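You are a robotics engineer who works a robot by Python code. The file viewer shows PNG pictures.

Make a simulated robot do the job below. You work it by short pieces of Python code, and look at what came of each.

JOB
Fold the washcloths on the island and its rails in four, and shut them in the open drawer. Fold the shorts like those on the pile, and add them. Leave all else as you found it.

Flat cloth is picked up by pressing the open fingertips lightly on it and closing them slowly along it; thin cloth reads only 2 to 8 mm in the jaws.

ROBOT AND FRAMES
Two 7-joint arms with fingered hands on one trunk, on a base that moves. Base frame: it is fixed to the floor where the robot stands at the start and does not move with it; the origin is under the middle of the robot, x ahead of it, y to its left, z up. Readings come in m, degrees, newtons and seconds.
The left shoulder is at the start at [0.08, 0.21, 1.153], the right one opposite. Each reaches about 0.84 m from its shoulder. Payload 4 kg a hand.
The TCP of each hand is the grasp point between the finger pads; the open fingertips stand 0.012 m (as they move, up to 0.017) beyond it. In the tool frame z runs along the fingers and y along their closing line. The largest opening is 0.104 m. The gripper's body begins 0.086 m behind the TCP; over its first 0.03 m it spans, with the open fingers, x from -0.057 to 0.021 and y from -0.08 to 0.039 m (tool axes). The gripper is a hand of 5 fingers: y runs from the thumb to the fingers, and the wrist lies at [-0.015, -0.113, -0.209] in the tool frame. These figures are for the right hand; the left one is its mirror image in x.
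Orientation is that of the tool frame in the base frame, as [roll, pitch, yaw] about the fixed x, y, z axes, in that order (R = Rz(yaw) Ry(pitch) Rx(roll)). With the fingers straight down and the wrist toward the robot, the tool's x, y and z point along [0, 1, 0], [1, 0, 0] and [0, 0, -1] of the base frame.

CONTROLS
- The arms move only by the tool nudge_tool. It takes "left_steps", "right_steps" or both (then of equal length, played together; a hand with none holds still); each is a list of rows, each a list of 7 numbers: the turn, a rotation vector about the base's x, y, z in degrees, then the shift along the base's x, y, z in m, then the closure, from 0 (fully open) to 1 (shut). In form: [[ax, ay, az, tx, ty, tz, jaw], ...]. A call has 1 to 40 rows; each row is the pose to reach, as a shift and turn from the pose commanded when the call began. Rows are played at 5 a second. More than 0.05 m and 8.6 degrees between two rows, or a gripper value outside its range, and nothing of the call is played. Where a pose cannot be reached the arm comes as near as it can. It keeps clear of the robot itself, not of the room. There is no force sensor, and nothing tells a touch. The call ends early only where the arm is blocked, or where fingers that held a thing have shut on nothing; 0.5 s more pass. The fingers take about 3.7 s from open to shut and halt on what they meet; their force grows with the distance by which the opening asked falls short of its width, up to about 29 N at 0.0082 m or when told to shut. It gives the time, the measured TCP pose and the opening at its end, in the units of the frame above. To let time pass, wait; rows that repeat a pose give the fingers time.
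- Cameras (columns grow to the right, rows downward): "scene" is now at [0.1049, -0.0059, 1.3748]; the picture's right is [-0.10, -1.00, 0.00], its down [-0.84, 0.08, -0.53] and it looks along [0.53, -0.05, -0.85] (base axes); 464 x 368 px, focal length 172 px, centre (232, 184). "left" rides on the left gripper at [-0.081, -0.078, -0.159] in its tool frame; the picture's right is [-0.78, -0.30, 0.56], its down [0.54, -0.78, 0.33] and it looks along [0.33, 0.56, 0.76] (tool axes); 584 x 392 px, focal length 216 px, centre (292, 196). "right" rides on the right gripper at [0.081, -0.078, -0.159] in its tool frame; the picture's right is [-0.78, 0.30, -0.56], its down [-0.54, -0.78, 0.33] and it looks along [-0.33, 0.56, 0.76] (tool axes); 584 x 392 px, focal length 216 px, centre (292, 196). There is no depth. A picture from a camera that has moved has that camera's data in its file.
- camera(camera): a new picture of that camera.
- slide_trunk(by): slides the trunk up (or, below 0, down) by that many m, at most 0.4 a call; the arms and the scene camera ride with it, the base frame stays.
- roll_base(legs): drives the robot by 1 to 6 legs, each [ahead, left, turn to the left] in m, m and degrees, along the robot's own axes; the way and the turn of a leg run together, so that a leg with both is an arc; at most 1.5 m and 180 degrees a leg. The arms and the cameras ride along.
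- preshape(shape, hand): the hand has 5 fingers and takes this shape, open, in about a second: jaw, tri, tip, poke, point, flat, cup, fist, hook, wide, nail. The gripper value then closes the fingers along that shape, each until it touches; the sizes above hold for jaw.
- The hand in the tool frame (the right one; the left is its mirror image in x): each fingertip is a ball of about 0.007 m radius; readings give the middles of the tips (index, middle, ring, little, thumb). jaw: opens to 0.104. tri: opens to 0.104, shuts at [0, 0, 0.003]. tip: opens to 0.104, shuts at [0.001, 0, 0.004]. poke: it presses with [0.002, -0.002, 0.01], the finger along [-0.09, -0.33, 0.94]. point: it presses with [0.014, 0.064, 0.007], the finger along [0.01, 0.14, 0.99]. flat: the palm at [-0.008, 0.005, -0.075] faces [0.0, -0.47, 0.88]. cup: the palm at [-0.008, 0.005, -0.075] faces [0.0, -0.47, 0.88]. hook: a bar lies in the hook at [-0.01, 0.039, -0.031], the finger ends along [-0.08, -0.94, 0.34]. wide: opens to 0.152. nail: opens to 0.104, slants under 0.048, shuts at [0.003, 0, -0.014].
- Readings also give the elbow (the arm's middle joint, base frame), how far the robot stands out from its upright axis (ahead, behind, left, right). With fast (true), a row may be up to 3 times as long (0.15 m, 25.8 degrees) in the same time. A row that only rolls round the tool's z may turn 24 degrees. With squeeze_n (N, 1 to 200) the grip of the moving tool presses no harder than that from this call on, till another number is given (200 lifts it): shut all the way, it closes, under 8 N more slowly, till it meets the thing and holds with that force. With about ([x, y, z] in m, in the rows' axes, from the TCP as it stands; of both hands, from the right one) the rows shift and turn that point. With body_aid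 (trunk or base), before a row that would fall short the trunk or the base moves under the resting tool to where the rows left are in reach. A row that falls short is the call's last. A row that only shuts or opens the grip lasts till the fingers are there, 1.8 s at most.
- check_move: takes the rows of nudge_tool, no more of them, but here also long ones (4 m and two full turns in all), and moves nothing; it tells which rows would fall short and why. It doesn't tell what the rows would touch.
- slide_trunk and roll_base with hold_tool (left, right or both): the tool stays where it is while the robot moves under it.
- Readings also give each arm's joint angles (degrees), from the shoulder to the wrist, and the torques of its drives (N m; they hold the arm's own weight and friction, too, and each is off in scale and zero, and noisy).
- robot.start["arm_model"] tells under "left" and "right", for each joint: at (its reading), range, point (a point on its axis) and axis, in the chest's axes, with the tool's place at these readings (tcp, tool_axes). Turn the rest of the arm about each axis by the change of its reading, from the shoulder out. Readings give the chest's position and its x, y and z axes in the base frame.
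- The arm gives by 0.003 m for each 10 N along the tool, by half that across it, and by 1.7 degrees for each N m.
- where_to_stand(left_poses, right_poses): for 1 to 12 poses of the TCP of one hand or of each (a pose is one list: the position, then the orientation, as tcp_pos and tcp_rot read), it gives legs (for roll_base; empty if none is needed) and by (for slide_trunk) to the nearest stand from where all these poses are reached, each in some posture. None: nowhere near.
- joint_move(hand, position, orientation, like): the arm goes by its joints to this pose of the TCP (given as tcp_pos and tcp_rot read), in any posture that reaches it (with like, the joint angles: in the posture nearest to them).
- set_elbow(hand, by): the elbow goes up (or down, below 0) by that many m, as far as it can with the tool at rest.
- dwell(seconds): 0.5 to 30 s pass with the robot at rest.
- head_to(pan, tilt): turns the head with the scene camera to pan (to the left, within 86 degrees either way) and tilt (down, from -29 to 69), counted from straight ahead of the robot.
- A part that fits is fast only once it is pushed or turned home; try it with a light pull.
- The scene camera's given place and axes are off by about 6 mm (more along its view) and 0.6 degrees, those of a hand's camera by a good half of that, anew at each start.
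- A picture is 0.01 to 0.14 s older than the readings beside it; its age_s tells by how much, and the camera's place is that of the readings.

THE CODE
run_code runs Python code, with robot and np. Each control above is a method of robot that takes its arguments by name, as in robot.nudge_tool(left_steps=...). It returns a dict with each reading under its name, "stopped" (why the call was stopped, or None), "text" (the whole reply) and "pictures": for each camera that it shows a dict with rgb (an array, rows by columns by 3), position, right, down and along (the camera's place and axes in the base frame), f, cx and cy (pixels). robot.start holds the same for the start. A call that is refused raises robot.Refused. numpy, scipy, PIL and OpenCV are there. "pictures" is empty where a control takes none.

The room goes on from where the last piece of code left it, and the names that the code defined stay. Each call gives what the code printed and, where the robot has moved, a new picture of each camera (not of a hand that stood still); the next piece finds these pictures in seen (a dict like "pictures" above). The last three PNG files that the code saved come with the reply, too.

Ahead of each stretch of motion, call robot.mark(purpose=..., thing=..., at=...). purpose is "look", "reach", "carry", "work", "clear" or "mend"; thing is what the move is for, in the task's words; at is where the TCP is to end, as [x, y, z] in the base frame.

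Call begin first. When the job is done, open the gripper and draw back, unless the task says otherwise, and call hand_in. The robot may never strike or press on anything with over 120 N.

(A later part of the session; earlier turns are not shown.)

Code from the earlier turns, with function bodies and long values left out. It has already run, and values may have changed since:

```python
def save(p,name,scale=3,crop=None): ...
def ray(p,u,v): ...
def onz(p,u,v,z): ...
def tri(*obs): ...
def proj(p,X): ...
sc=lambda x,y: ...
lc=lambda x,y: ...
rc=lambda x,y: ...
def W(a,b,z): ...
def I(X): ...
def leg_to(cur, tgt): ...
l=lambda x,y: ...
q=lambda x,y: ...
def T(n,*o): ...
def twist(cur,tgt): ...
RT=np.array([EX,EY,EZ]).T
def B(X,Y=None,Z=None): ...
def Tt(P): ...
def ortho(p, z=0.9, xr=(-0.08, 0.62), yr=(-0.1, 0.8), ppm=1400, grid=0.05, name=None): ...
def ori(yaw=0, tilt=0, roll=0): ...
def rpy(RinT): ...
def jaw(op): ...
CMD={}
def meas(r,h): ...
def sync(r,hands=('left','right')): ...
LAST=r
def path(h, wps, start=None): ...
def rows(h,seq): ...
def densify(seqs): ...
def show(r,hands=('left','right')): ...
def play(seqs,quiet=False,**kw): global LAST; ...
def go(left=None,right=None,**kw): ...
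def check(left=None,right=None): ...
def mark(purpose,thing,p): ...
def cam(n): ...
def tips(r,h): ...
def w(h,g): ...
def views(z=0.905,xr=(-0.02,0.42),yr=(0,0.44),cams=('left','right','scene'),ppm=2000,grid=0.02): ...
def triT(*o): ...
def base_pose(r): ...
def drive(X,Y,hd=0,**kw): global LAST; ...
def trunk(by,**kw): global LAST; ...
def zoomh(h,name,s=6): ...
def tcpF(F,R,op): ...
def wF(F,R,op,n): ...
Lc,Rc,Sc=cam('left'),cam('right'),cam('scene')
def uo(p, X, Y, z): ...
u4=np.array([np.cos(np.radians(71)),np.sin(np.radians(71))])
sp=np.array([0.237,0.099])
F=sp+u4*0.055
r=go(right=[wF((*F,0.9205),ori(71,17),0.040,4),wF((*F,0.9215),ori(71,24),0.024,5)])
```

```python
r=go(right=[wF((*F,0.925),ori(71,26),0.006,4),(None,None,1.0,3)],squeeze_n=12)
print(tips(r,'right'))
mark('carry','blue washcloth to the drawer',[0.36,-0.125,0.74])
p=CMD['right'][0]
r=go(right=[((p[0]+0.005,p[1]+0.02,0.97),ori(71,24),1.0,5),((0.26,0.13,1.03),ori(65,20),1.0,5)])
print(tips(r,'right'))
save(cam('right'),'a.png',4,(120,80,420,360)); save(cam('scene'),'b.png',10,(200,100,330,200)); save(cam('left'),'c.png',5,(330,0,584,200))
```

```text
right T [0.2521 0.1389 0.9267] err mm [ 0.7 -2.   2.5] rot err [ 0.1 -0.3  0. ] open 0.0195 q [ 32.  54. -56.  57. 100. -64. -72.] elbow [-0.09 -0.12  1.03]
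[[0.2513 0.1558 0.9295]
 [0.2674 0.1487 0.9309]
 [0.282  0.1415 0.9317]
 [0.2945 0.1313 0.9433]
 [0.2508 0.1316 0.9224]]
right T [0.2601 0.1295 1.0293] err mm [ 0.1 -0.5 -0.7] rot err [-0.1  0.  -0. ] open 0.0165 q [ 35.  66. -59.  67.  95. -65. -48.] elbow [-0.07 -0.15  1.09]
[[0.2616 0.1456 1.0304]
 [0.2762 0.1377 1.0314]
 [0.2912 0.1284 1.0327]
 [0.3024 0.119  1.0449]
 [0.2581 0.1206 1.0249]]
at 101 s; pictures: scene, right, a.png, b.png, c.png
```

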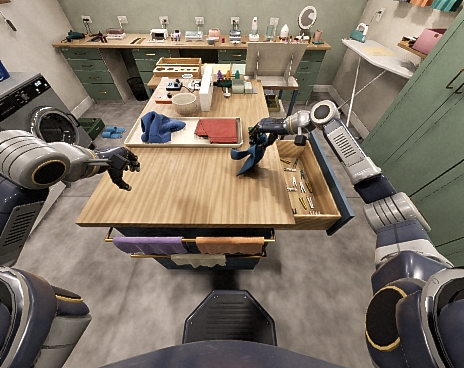

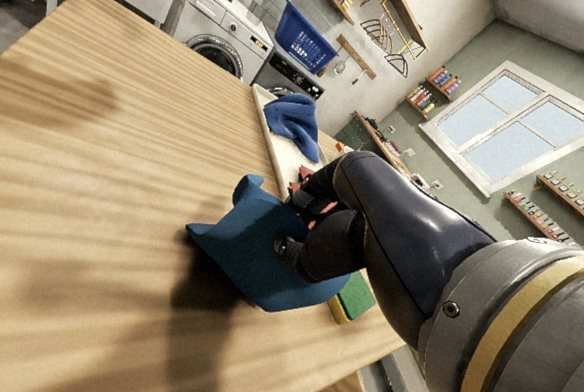

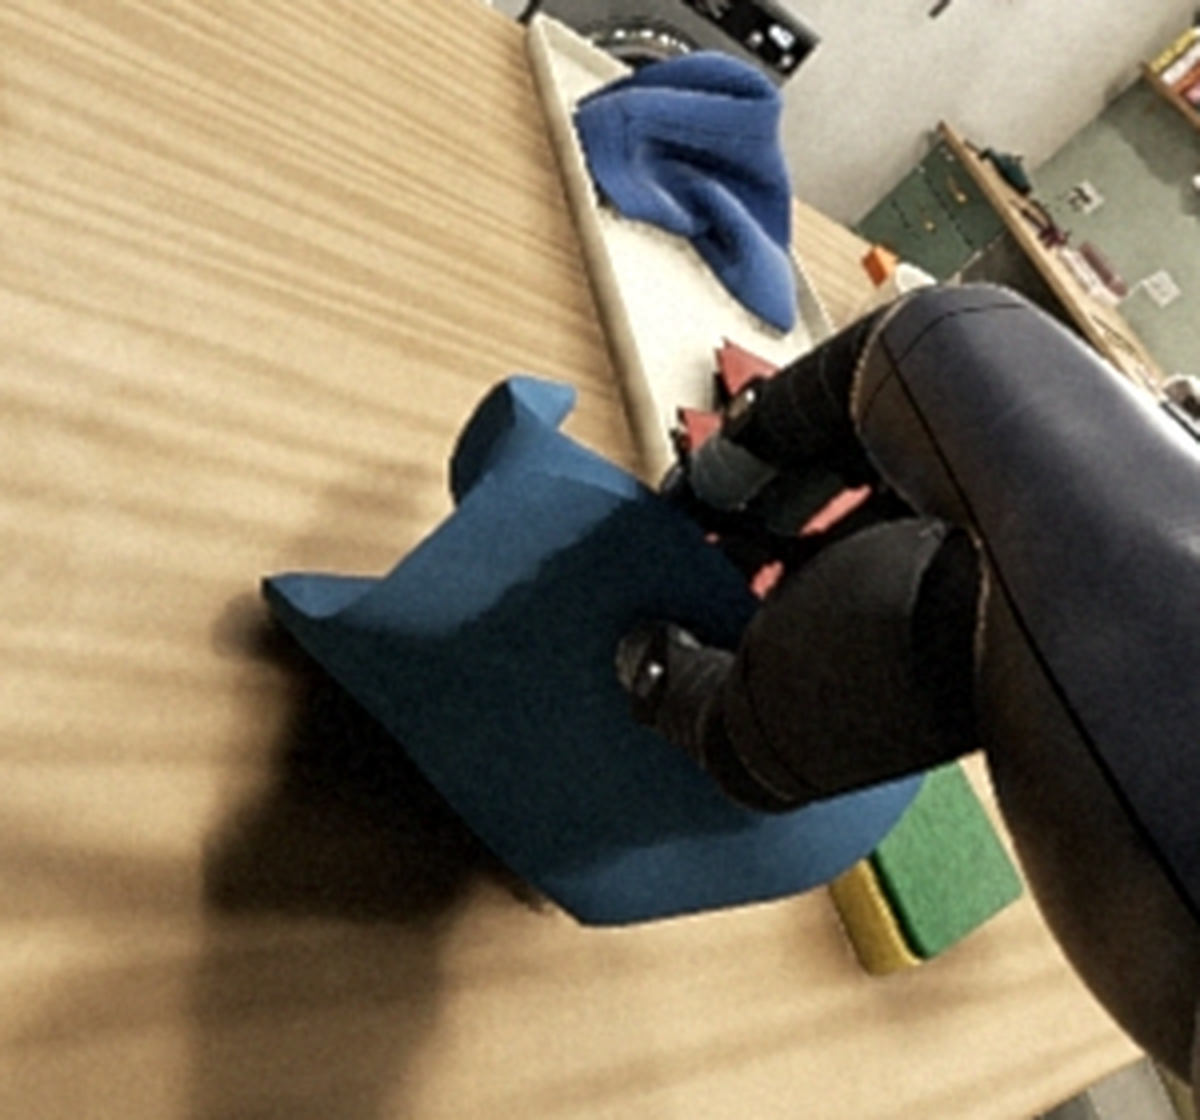

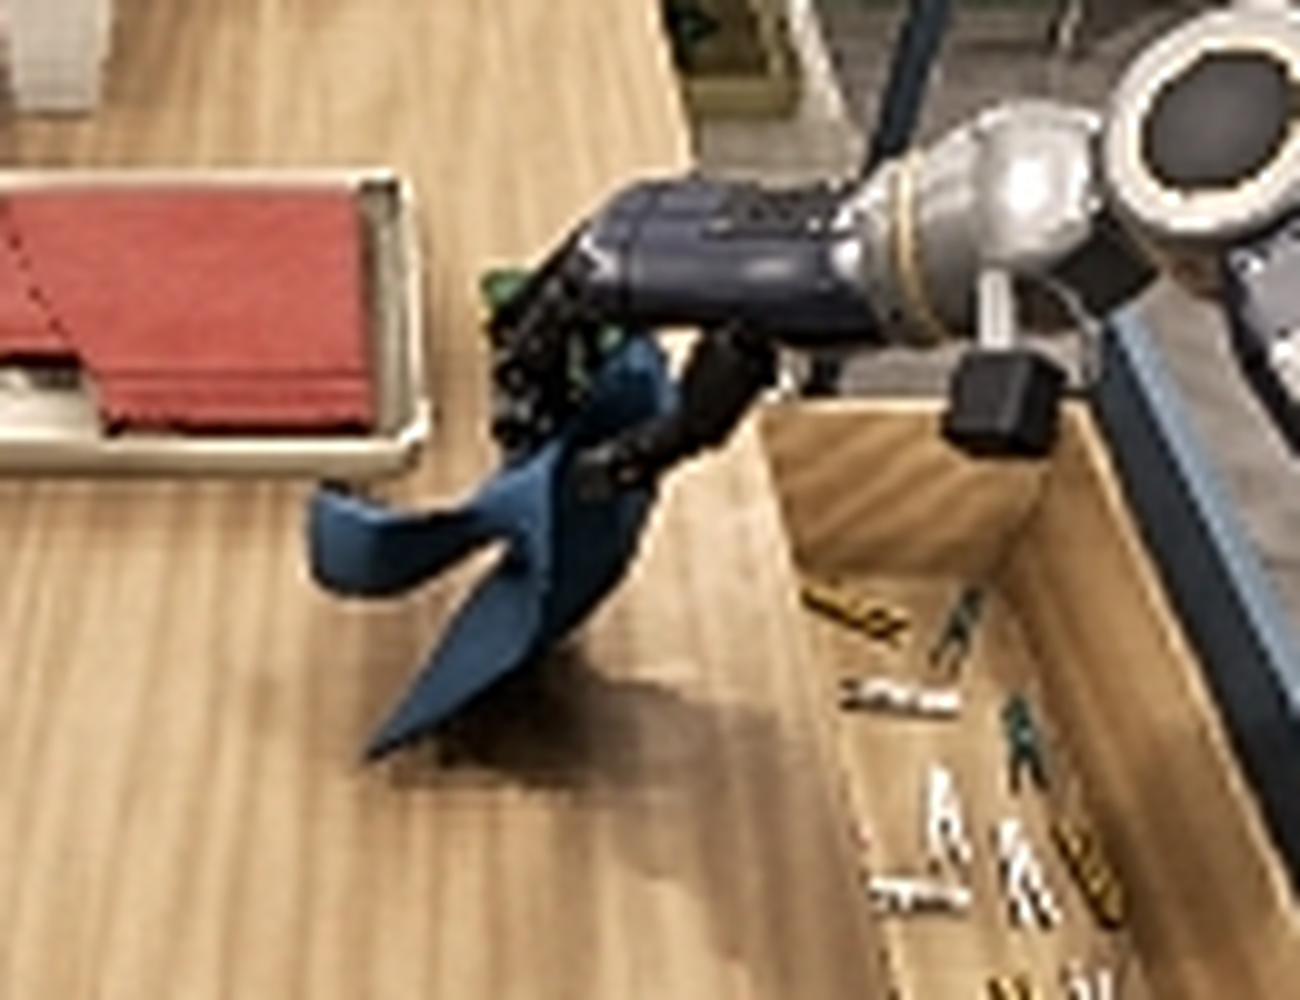

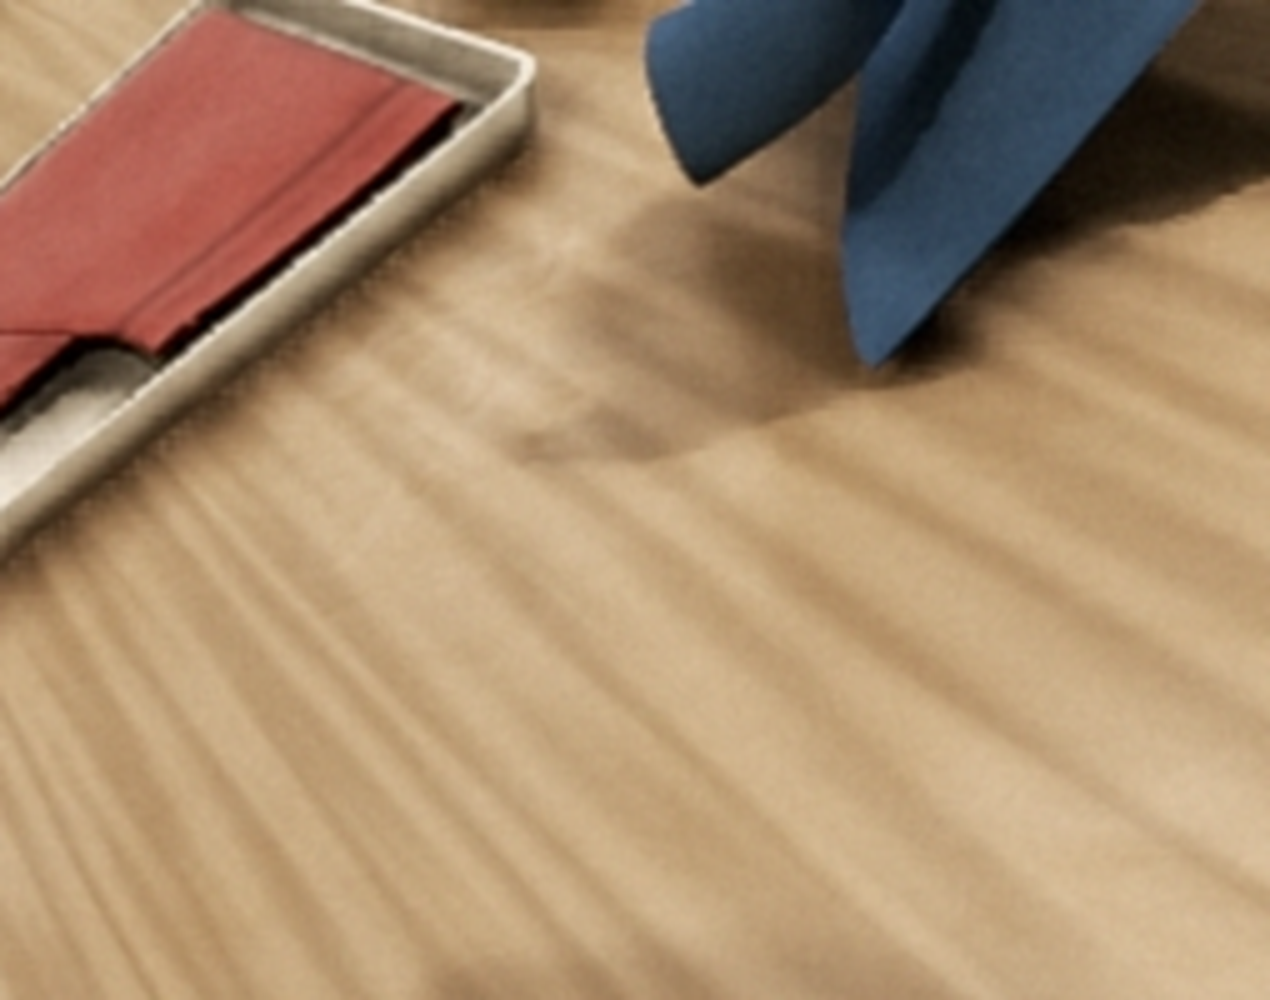

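```python
r=go(right=[((0.28,0.07,1.075),ori(45,20),1.0,5),((0.36,-0.06,1.08),ori(12,22),1.0,6),((0.405,-0.115,1.04),ori(0,24,4),1.0,5)])
r=trunk(-0.06)
check(right=[((0.41,-0.115,0.83),ori(0,24,4)),((0.385,-0.115,0.785),None),((0.372,-0.115,0.735),ori(0,22,4))])
save(cam('right'),'a.png',2.5); save(cam('scene'),'b.png',8,(230,90,390,230))
```

```text
right T [ 0.4052 -0.1155  1.0392] err mm [ 0.2 -0.5 -0.8] rot err [ 0.2 -0.3 -0.1] open 0.0163 q [ 41.  71. -60.  53.  56. -39.   5.] elbow [-0.08 -0.18  1.12]
chest z 1.163 None
every row is in reach
right fingertips at the last pose, as now bent (base frame): [[0.67, -0.047, 0.737], [0.654, -0.051, 0.736], [0.636, -0.053, 0.736], [0.62, -0.054, 0.747], [0.657, -0.027, 0.729]]
at 107 s; pictures: scene, right, left, a.png, b.png
```

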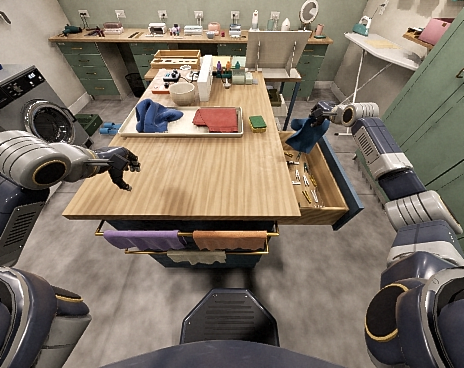

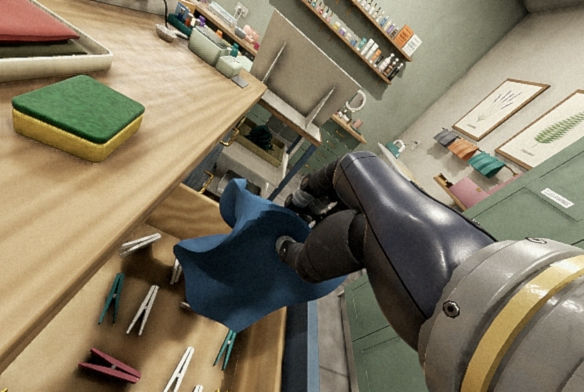

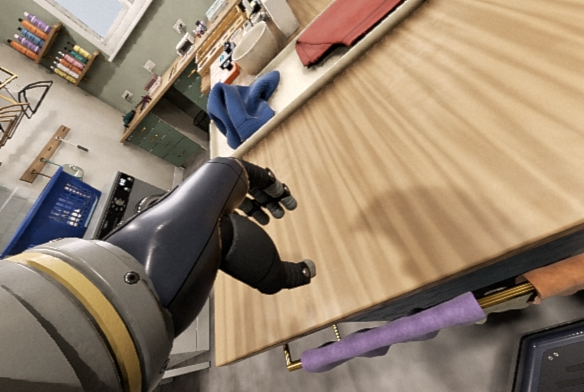

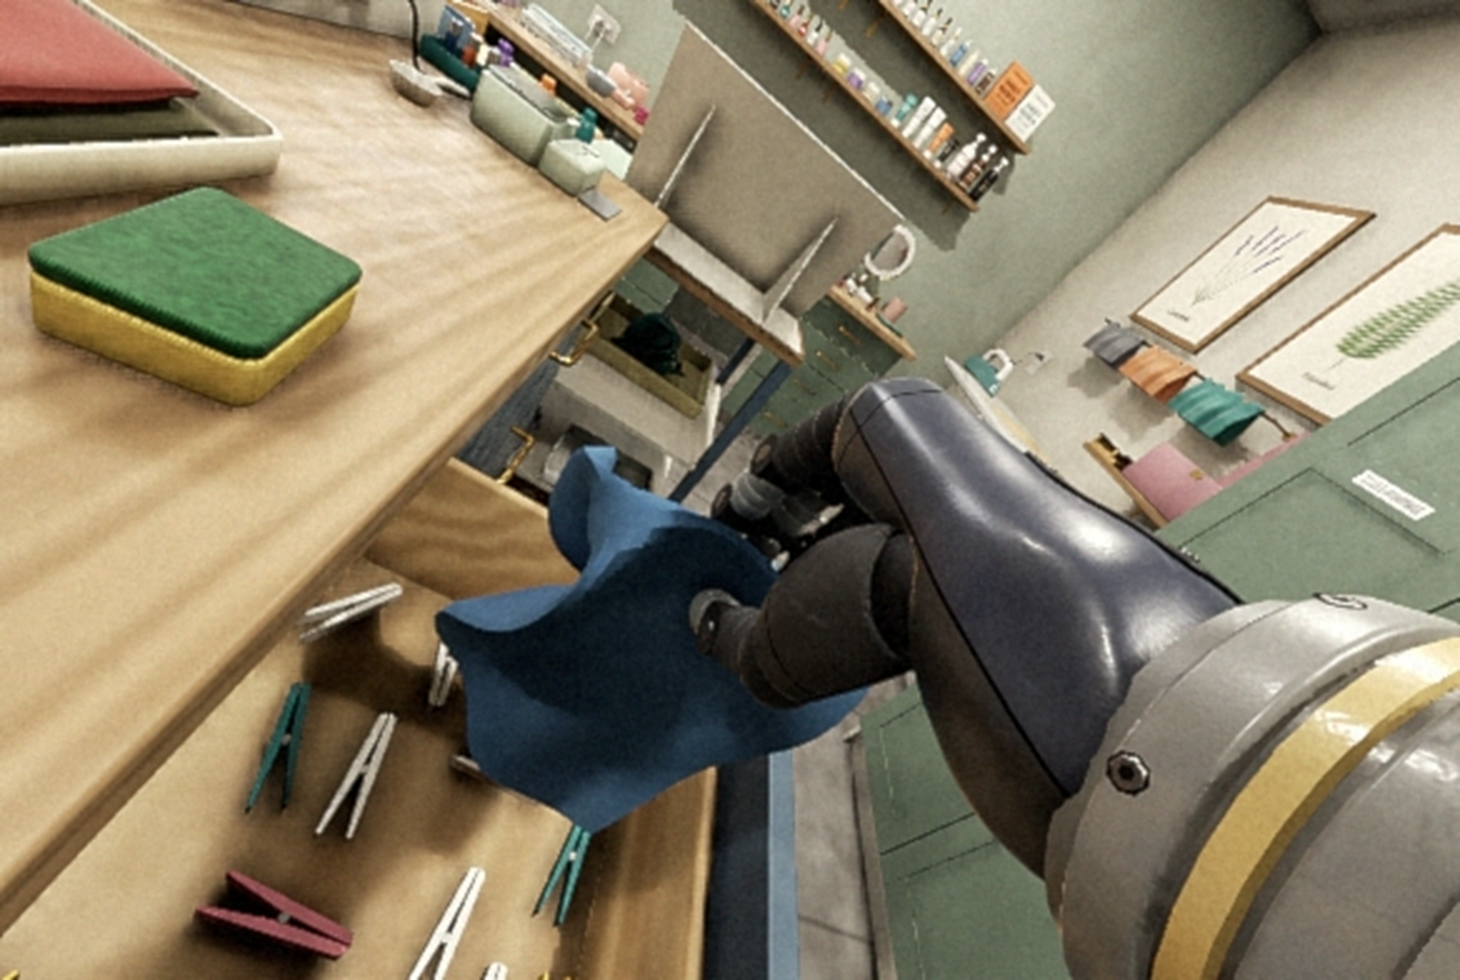

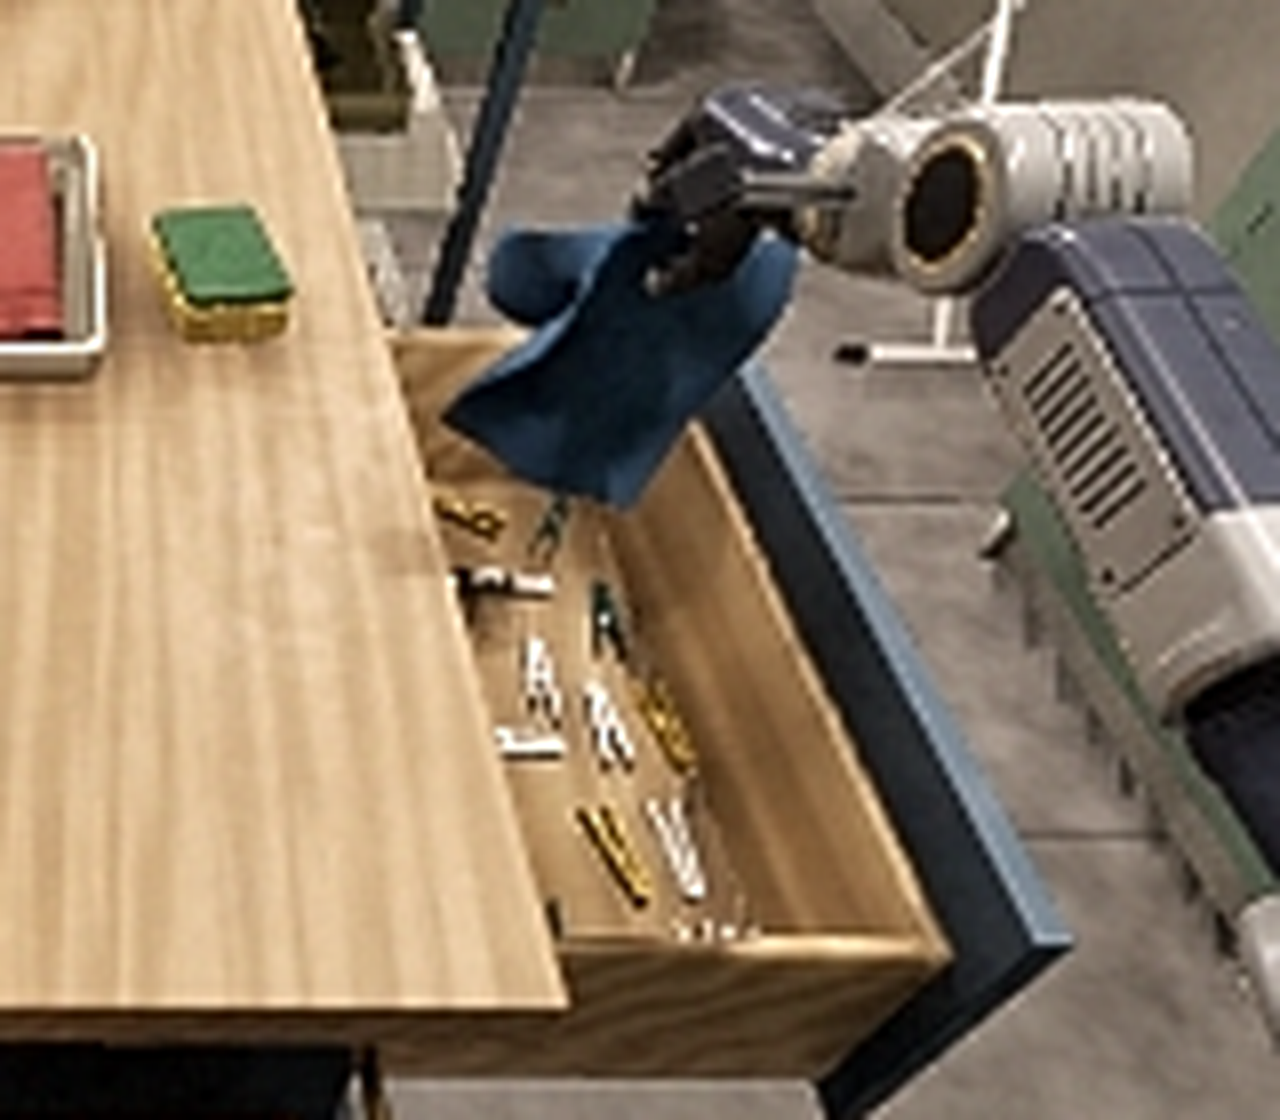

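```python
Rc,Sc=cam('right'),cam('scene')
rr=lambda x,y:(Rc,x/2.5,y/2.5); ss=lambda x,y:(Sc,230+x/8,90+y/8)
print('A',triT(rr(437,612),ss(443,415)));print('B',triT(rr(590,832),ss(622,508)));print('spine far',triT(rr(866,690),ss(797,262)));print('top end',triT(rr(552,510),ss(490,280)))
p,R=meas(LAST,'right'); wr=p+R.apply([-0.015,-0.113,-0.209]); print('tcp',p,'wrist',wr,(proj(Sc,B(wr))-[230,90])*8)
def onX(p,u,v,X):
    o,d=ray(p,u,v); o=Tt(o); d=RT.T@d; return o+d*(X-o[0])/d[0]
def onY(p,u,v,Y):
    o,d=ray(p,u,v); o=Tt(o); d=RT.T@d; return o+d*(Y-o[1])/d[1]
def onZ(p,u,v,Z): return Tt(onz(p,u,v,Z))
print('housing',onX(*ss(1190,160),wr[0]),onX(*ss(895,220),wr[0]-0.02))
print('panel',onX(*ss(1035,942),0.066),onX(*ss(1073,942),0.066),'box corner',onX(*ss(945,950),0.08), onZ(*ss(945,950),0.835),onZ(*ss(560,945),0.835))
print('panel from hand',onZ(*rr(768,900),0.865),onZ(*rr(792,900),0.865),onZ(*rr(715,850),0.835))
```

```text
A (array([ 0.437, -0.035,  0.851]), [0.001, 0.001])
B (array([ 0.388, -0.147,  0.819]), [0.0031, 0.0031])
spine far (array([ 0.386, -0.173,  0.988]), [0.0011, 0.0011])
top end (array([ 0.466, -0.052,  0.922]), [0.0034, 0.0034])
tcp [ 0.4051 -0.116   0.9804] wrist [ 0.2169 -0.1458  1.1231] [1048.2449  196.1617]
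housing [ 0.2169 -0.1876  1.1369] [ 0.1969 -0.0817  1.1257]
panel [ 0.066  -0.2311  0.8526] [ 0.066  -0.248   0.8527] box corner [ 0.08   -0.2135  0.8207] [ 0.0718 -0.2025  0.835 ] [ 0.0738 -0.0258  0.835 ]
panel from hand [ 0.3663 -0.2238  0.865 ] [ 0.3698 -0.2378  0.865 ] [ 0.3923 -0.2123  0.835 ]
at 107 s; pictures: none, as the robot has not moved
```

```python
wp=[((0.45,-0.117,0.91),ori(-5,36,4),1.0,5),((0.452,-0.117,0.845),ori(-6,36,4),1.0,4),((0.43,-0.117,0.80),ori(-6,31,4),1.0,4),((0.412,-0.117,0.77),ori(-6,27,4),1.0,4)]
check(right=wp)
r=go(right=wp)
save(cam('right'),'a.png',2.5); save(cam('scene'),'b.png',8,(230,100,390,240))
```

```text
every row is in reach
right fingertips at the last pose, as now bent (base frame): [[0.676, -0.087, 0.773], [0.659, -0.09, 0.772], [0.642, -0.09, 0.772], [0.626, -0.087, 0.783], [0.665, -0.066, 0.763]]
right T [ 0.4124 -0.1165  0.7694] err mm [ 0.4  0.5 -0.6] rot err [-0.2  0.2 -0. ] open 0.012 q [ 31.  59. -77.  28.  57.  -5.  11.] elbow [-0.07 -0.13  1.01]
at 112 s; pictures: scene, right, a.png, b.png
```

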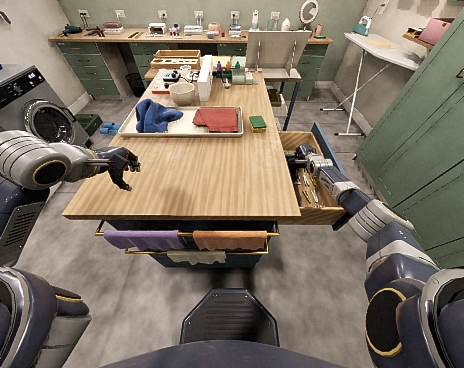

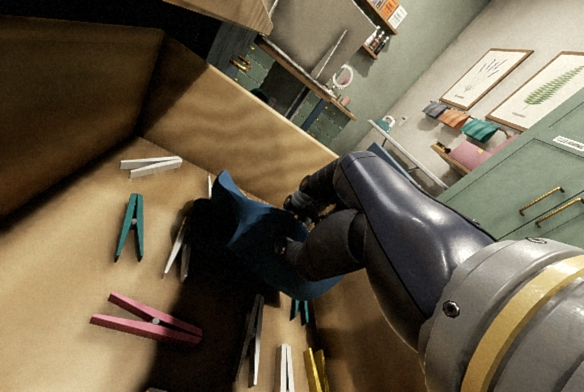

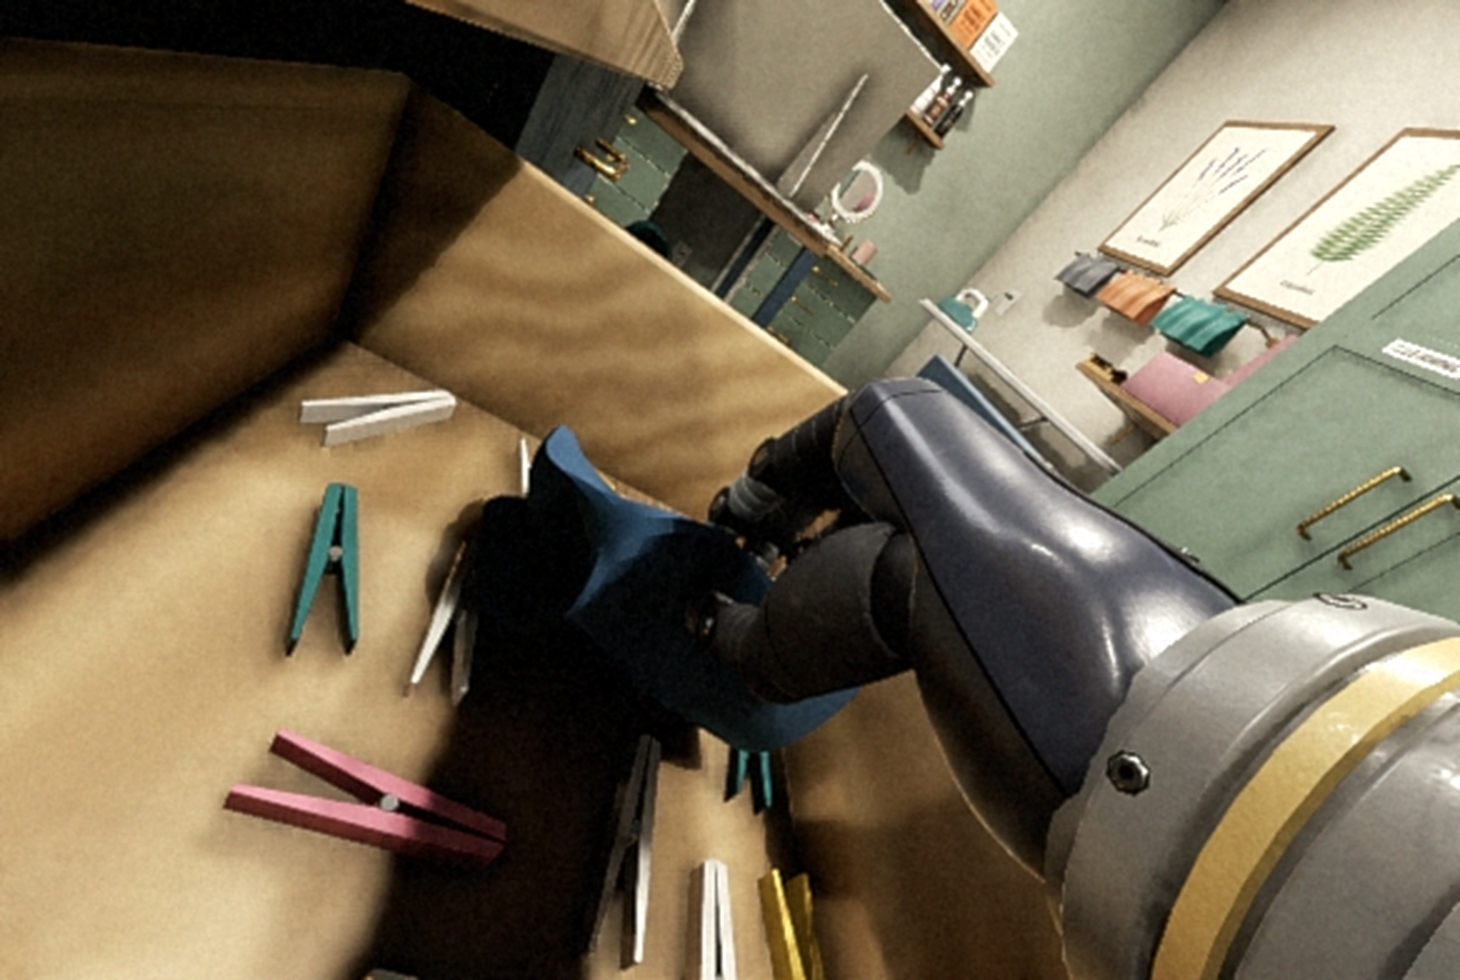

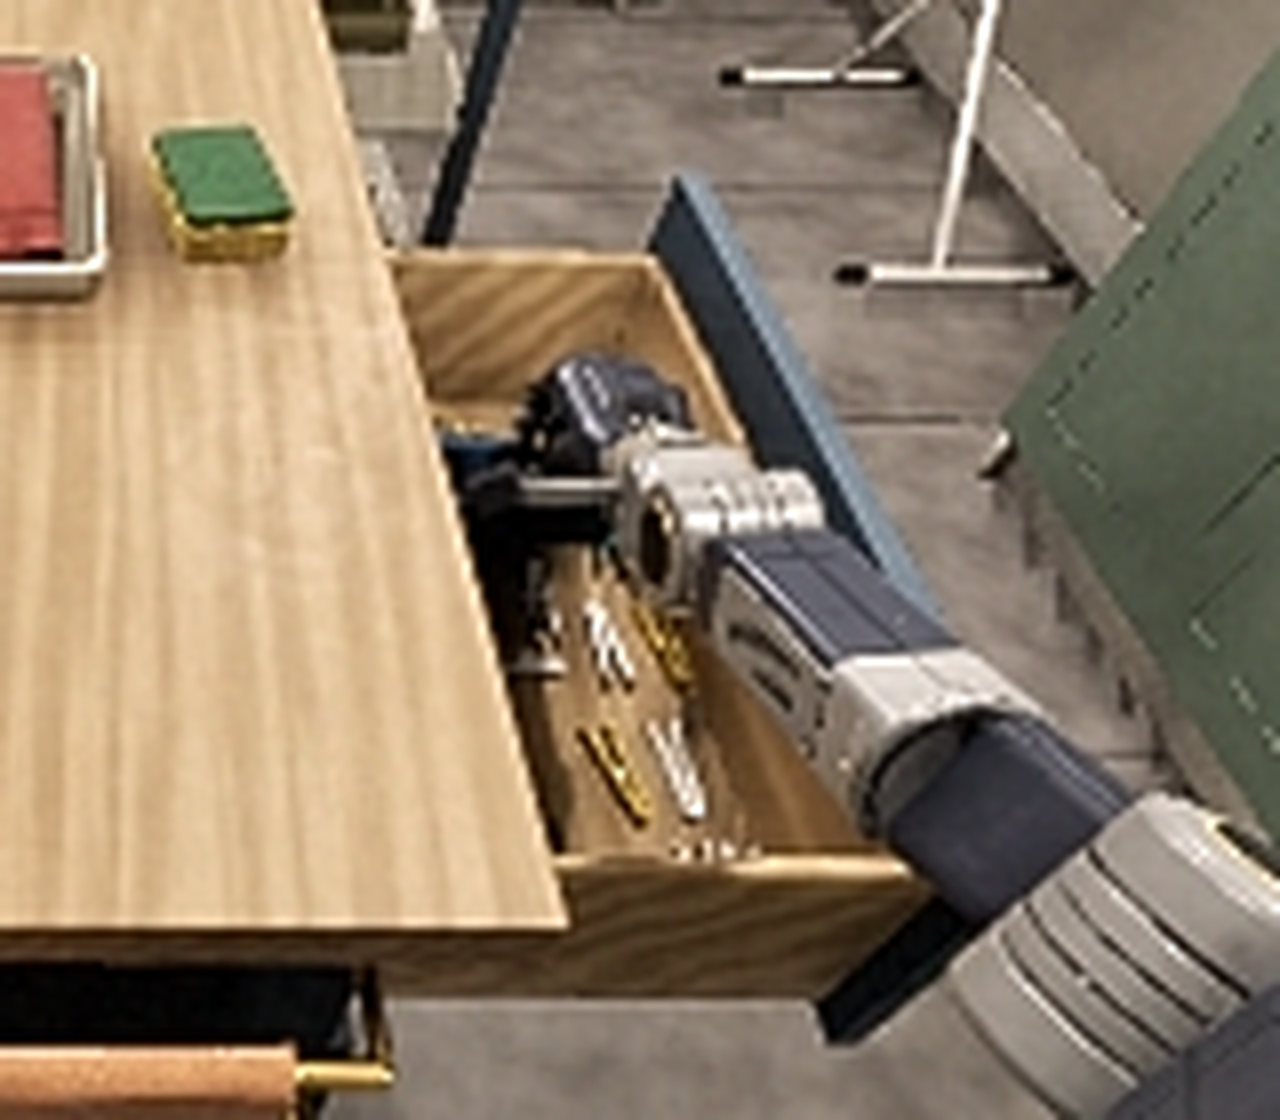

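```python
Fd=np.array([0.415,-0.117,0.738])
wp=[wF(Fd,ori(-6,23,4),0.006,5),wF(Fd+[0,0,-0.003],ori(-6,16,3),0.045,8),wF(Fd+[0,0,-0.003],ori(-6,9,3),0.085,8)]
wp[0]=(wp[0][0],wp[0][1],1.0,5)
r=go(right=wp)
mark('clear','blue washcloth',[0.3,-0.117,0.87])
p=CMD['right'][0]
r=go(right=[((p[0]-0.008,p[1],0.78),None,None,4),((0.32,-0.12,0.87),ori(-6,5,3),None,5)])
save(cam('right'),'a.png',3,(100,80,500,392)); save(cam('scene'),'b.png',12,(260,110,360,220))
```

```text
right T [ 0.3657 -0.1114  0.7304] err mm [-0.   0.7 -0.8] rot err [-0.1  0.2  0. ] open 0.0867 q [  32.   68. -104.   30.   80.  -18.   17.] elbow [-0.05 -0.15  1.05]
right T [ 0.3207 -0.12    0.8688] err mm [ 0.7  0.  -1.2] rot err [-0.2  0.1  0.2] open 0.0867 q [  48.   86. -106.   61.   76.  -35.   32.] elbow [-0.09 -0.22  1.15]
at 119 s; pictures: scene, right, a.png, b.png
```

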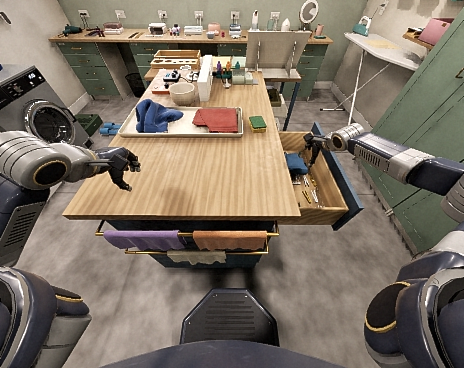

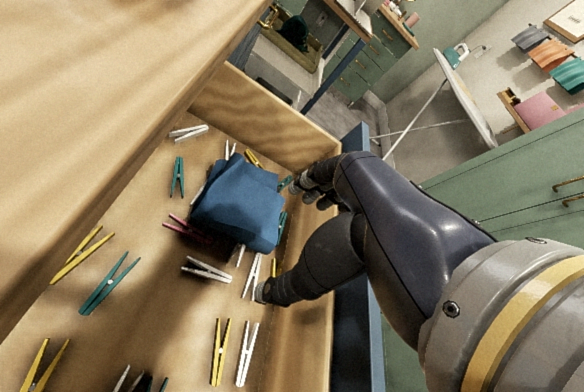

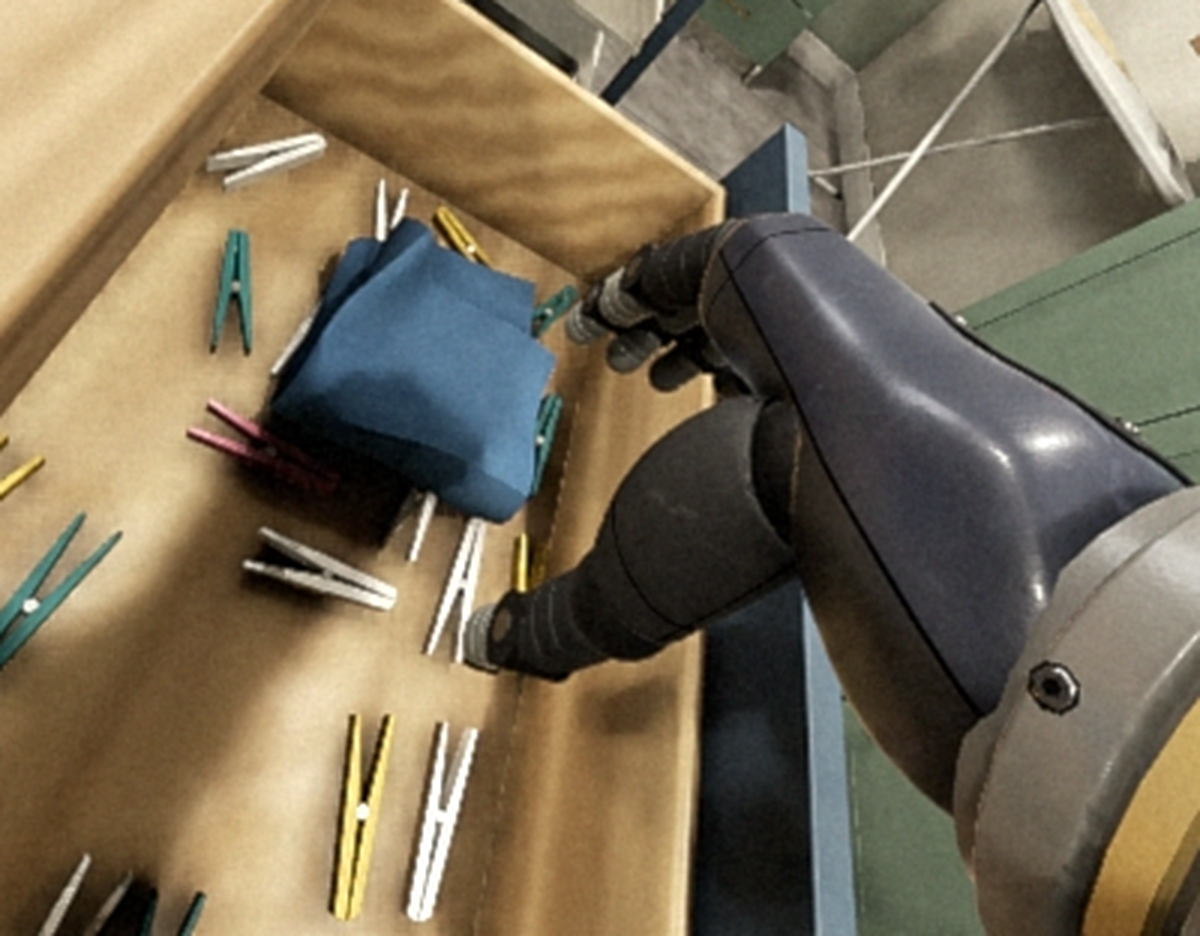

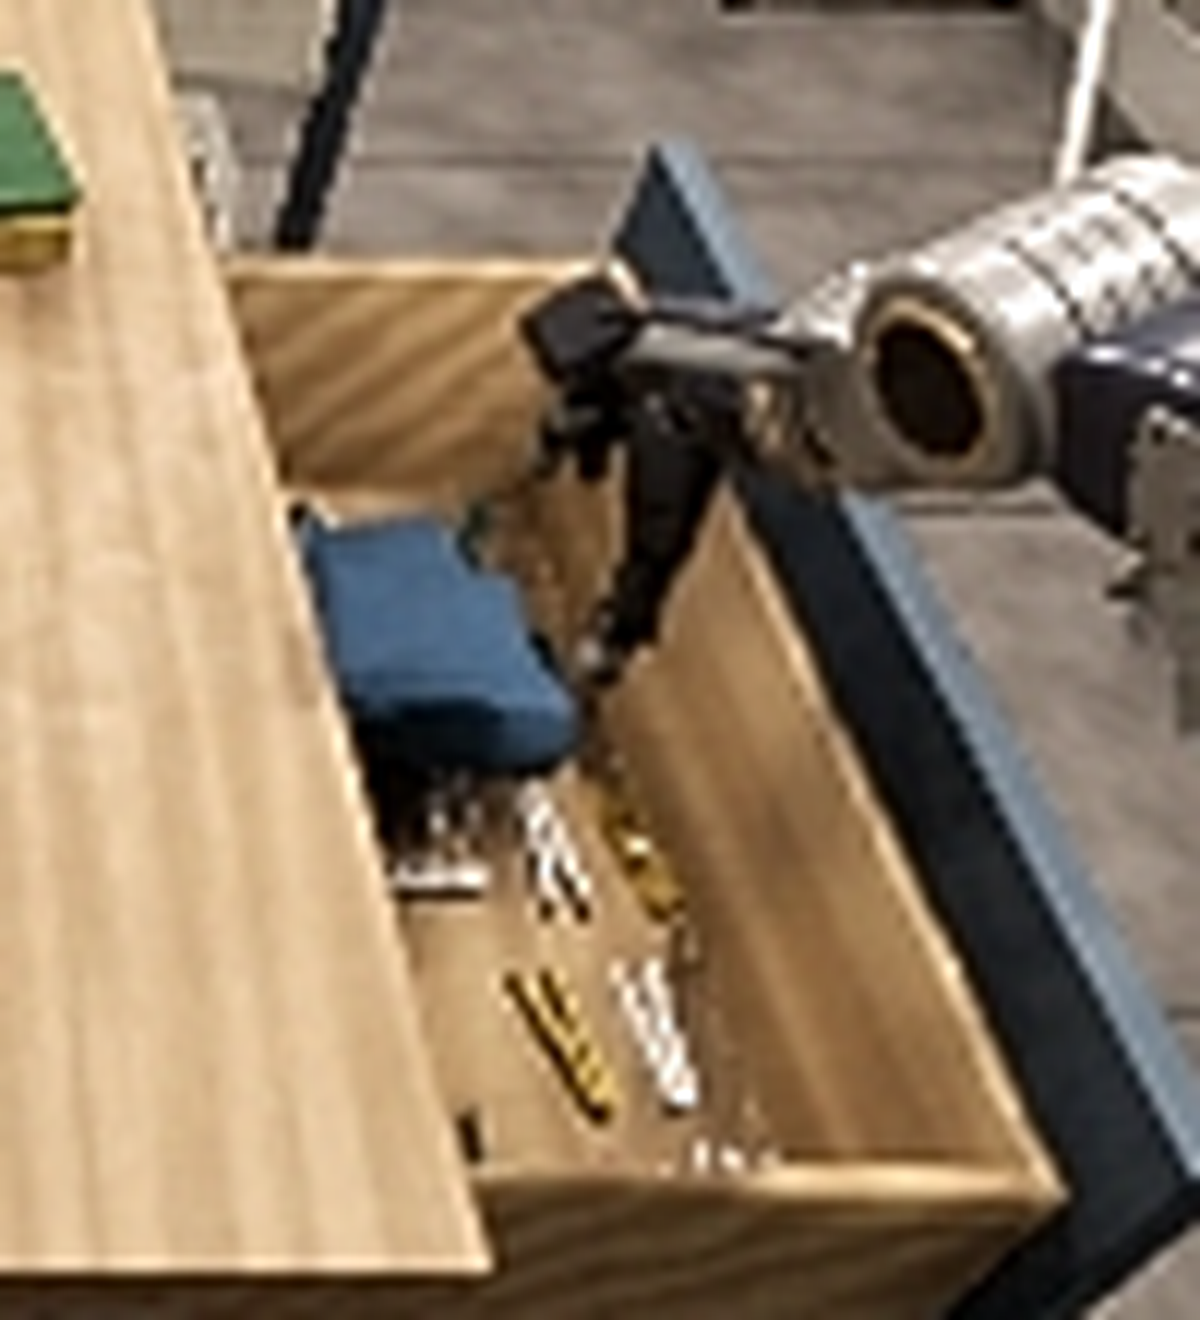

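```python
Rc,Sc=cam('right'),cam('scene')
rr=lambda x,y:(Rc,100+x/3,80+y/3); ss=lambda x,y:(Sc,260+x/12,110+y/12)
print('3rd corner',triT(rr(535,283),ss(440,518)));print('top corner',triT(rr(556,360),ss(510,578)));print('spine right',triT(rr(515,510),ss(575,735)));print('curl',triT(rr(415,220),ss(300,515)))
ortho(Rc,0.71,(0.25,0.6),(-0.25,0.08),2600,0.02,'a.png')
```

```text
3rd corner (array([ 0.542, -0.162,  0.685]), [0.0025, 0.0025])
top corner (array([ 0.482, -0.183,  0.698]), [0.0024, 0.0024])
spine right (array([ 0.366, -0.174,  0.715]), [0.0004, 0.0004])
curl (array([ 0.474, -0.063,  0.752]), [0.0052, 0.0052])
at 119 s; pictures: a.png
```

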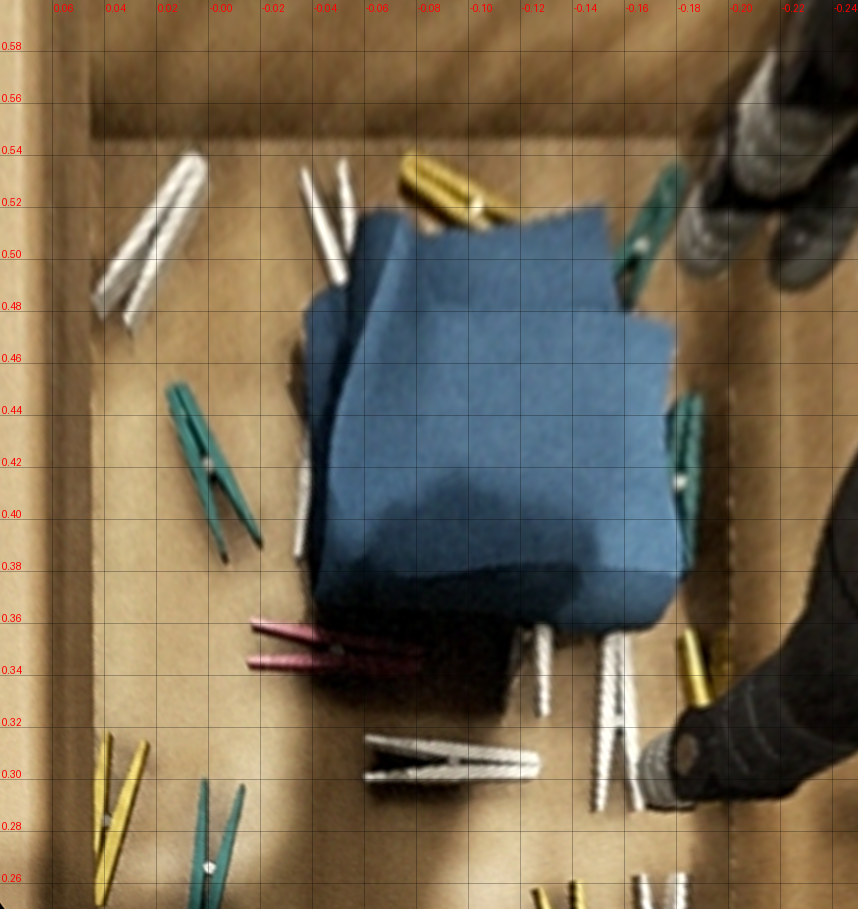

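```python
mark('reach','orange washcloth on the upper rail',[-0.04,0.12,0.87])
r=go(right=[((0.24,-0.11,0.96),ori(-3,12,2),jaw(0.07),5),((0.06,-0.02,0.97),ori(0,22),jaw(0.05),7)])
r=drive(-0.46,0.22); show(r)
Rc,Sc,Lc=cam('right'),cam('scene'),cam('left')
save(Rc,'a.png',2.5); save(Lc,'b.png',2.5); save(Sc,'c.png',6,(100,170,320,280))
```

```text
right T [ 0.0603 -0.0196  0.9693] err mm [ 0.3  0.4 -0.7] rot err [-0.2  0.2 -0. ] open 0.0498 q [  88.   85. -104.  140.   20.  -56.   74.] elbow [-0.29 -0.29  1.15]
base [-0.461  0.22  -0.1  ] None
left T [-0.0358  0.5014  1.0096] err mm [0. 0. 0.] rot err [0. 0. 0.] open 0.0488 q [ 75.  63. -61. 127.  55. -94.  33.] elbow [-0.33  0.69  1.02]
right T [-0.0419 -0.0236  0.969 ] err mm [0. 0. 0.] rot err [0. 0. 0.] open 0.0503 q [  88.   86. -104.  140.   20.  -56.   74.] elbow [-0.39 -0.29  1.15]
at 124 s; pictures: scene, right, left, a.png, b.png, c.png
```

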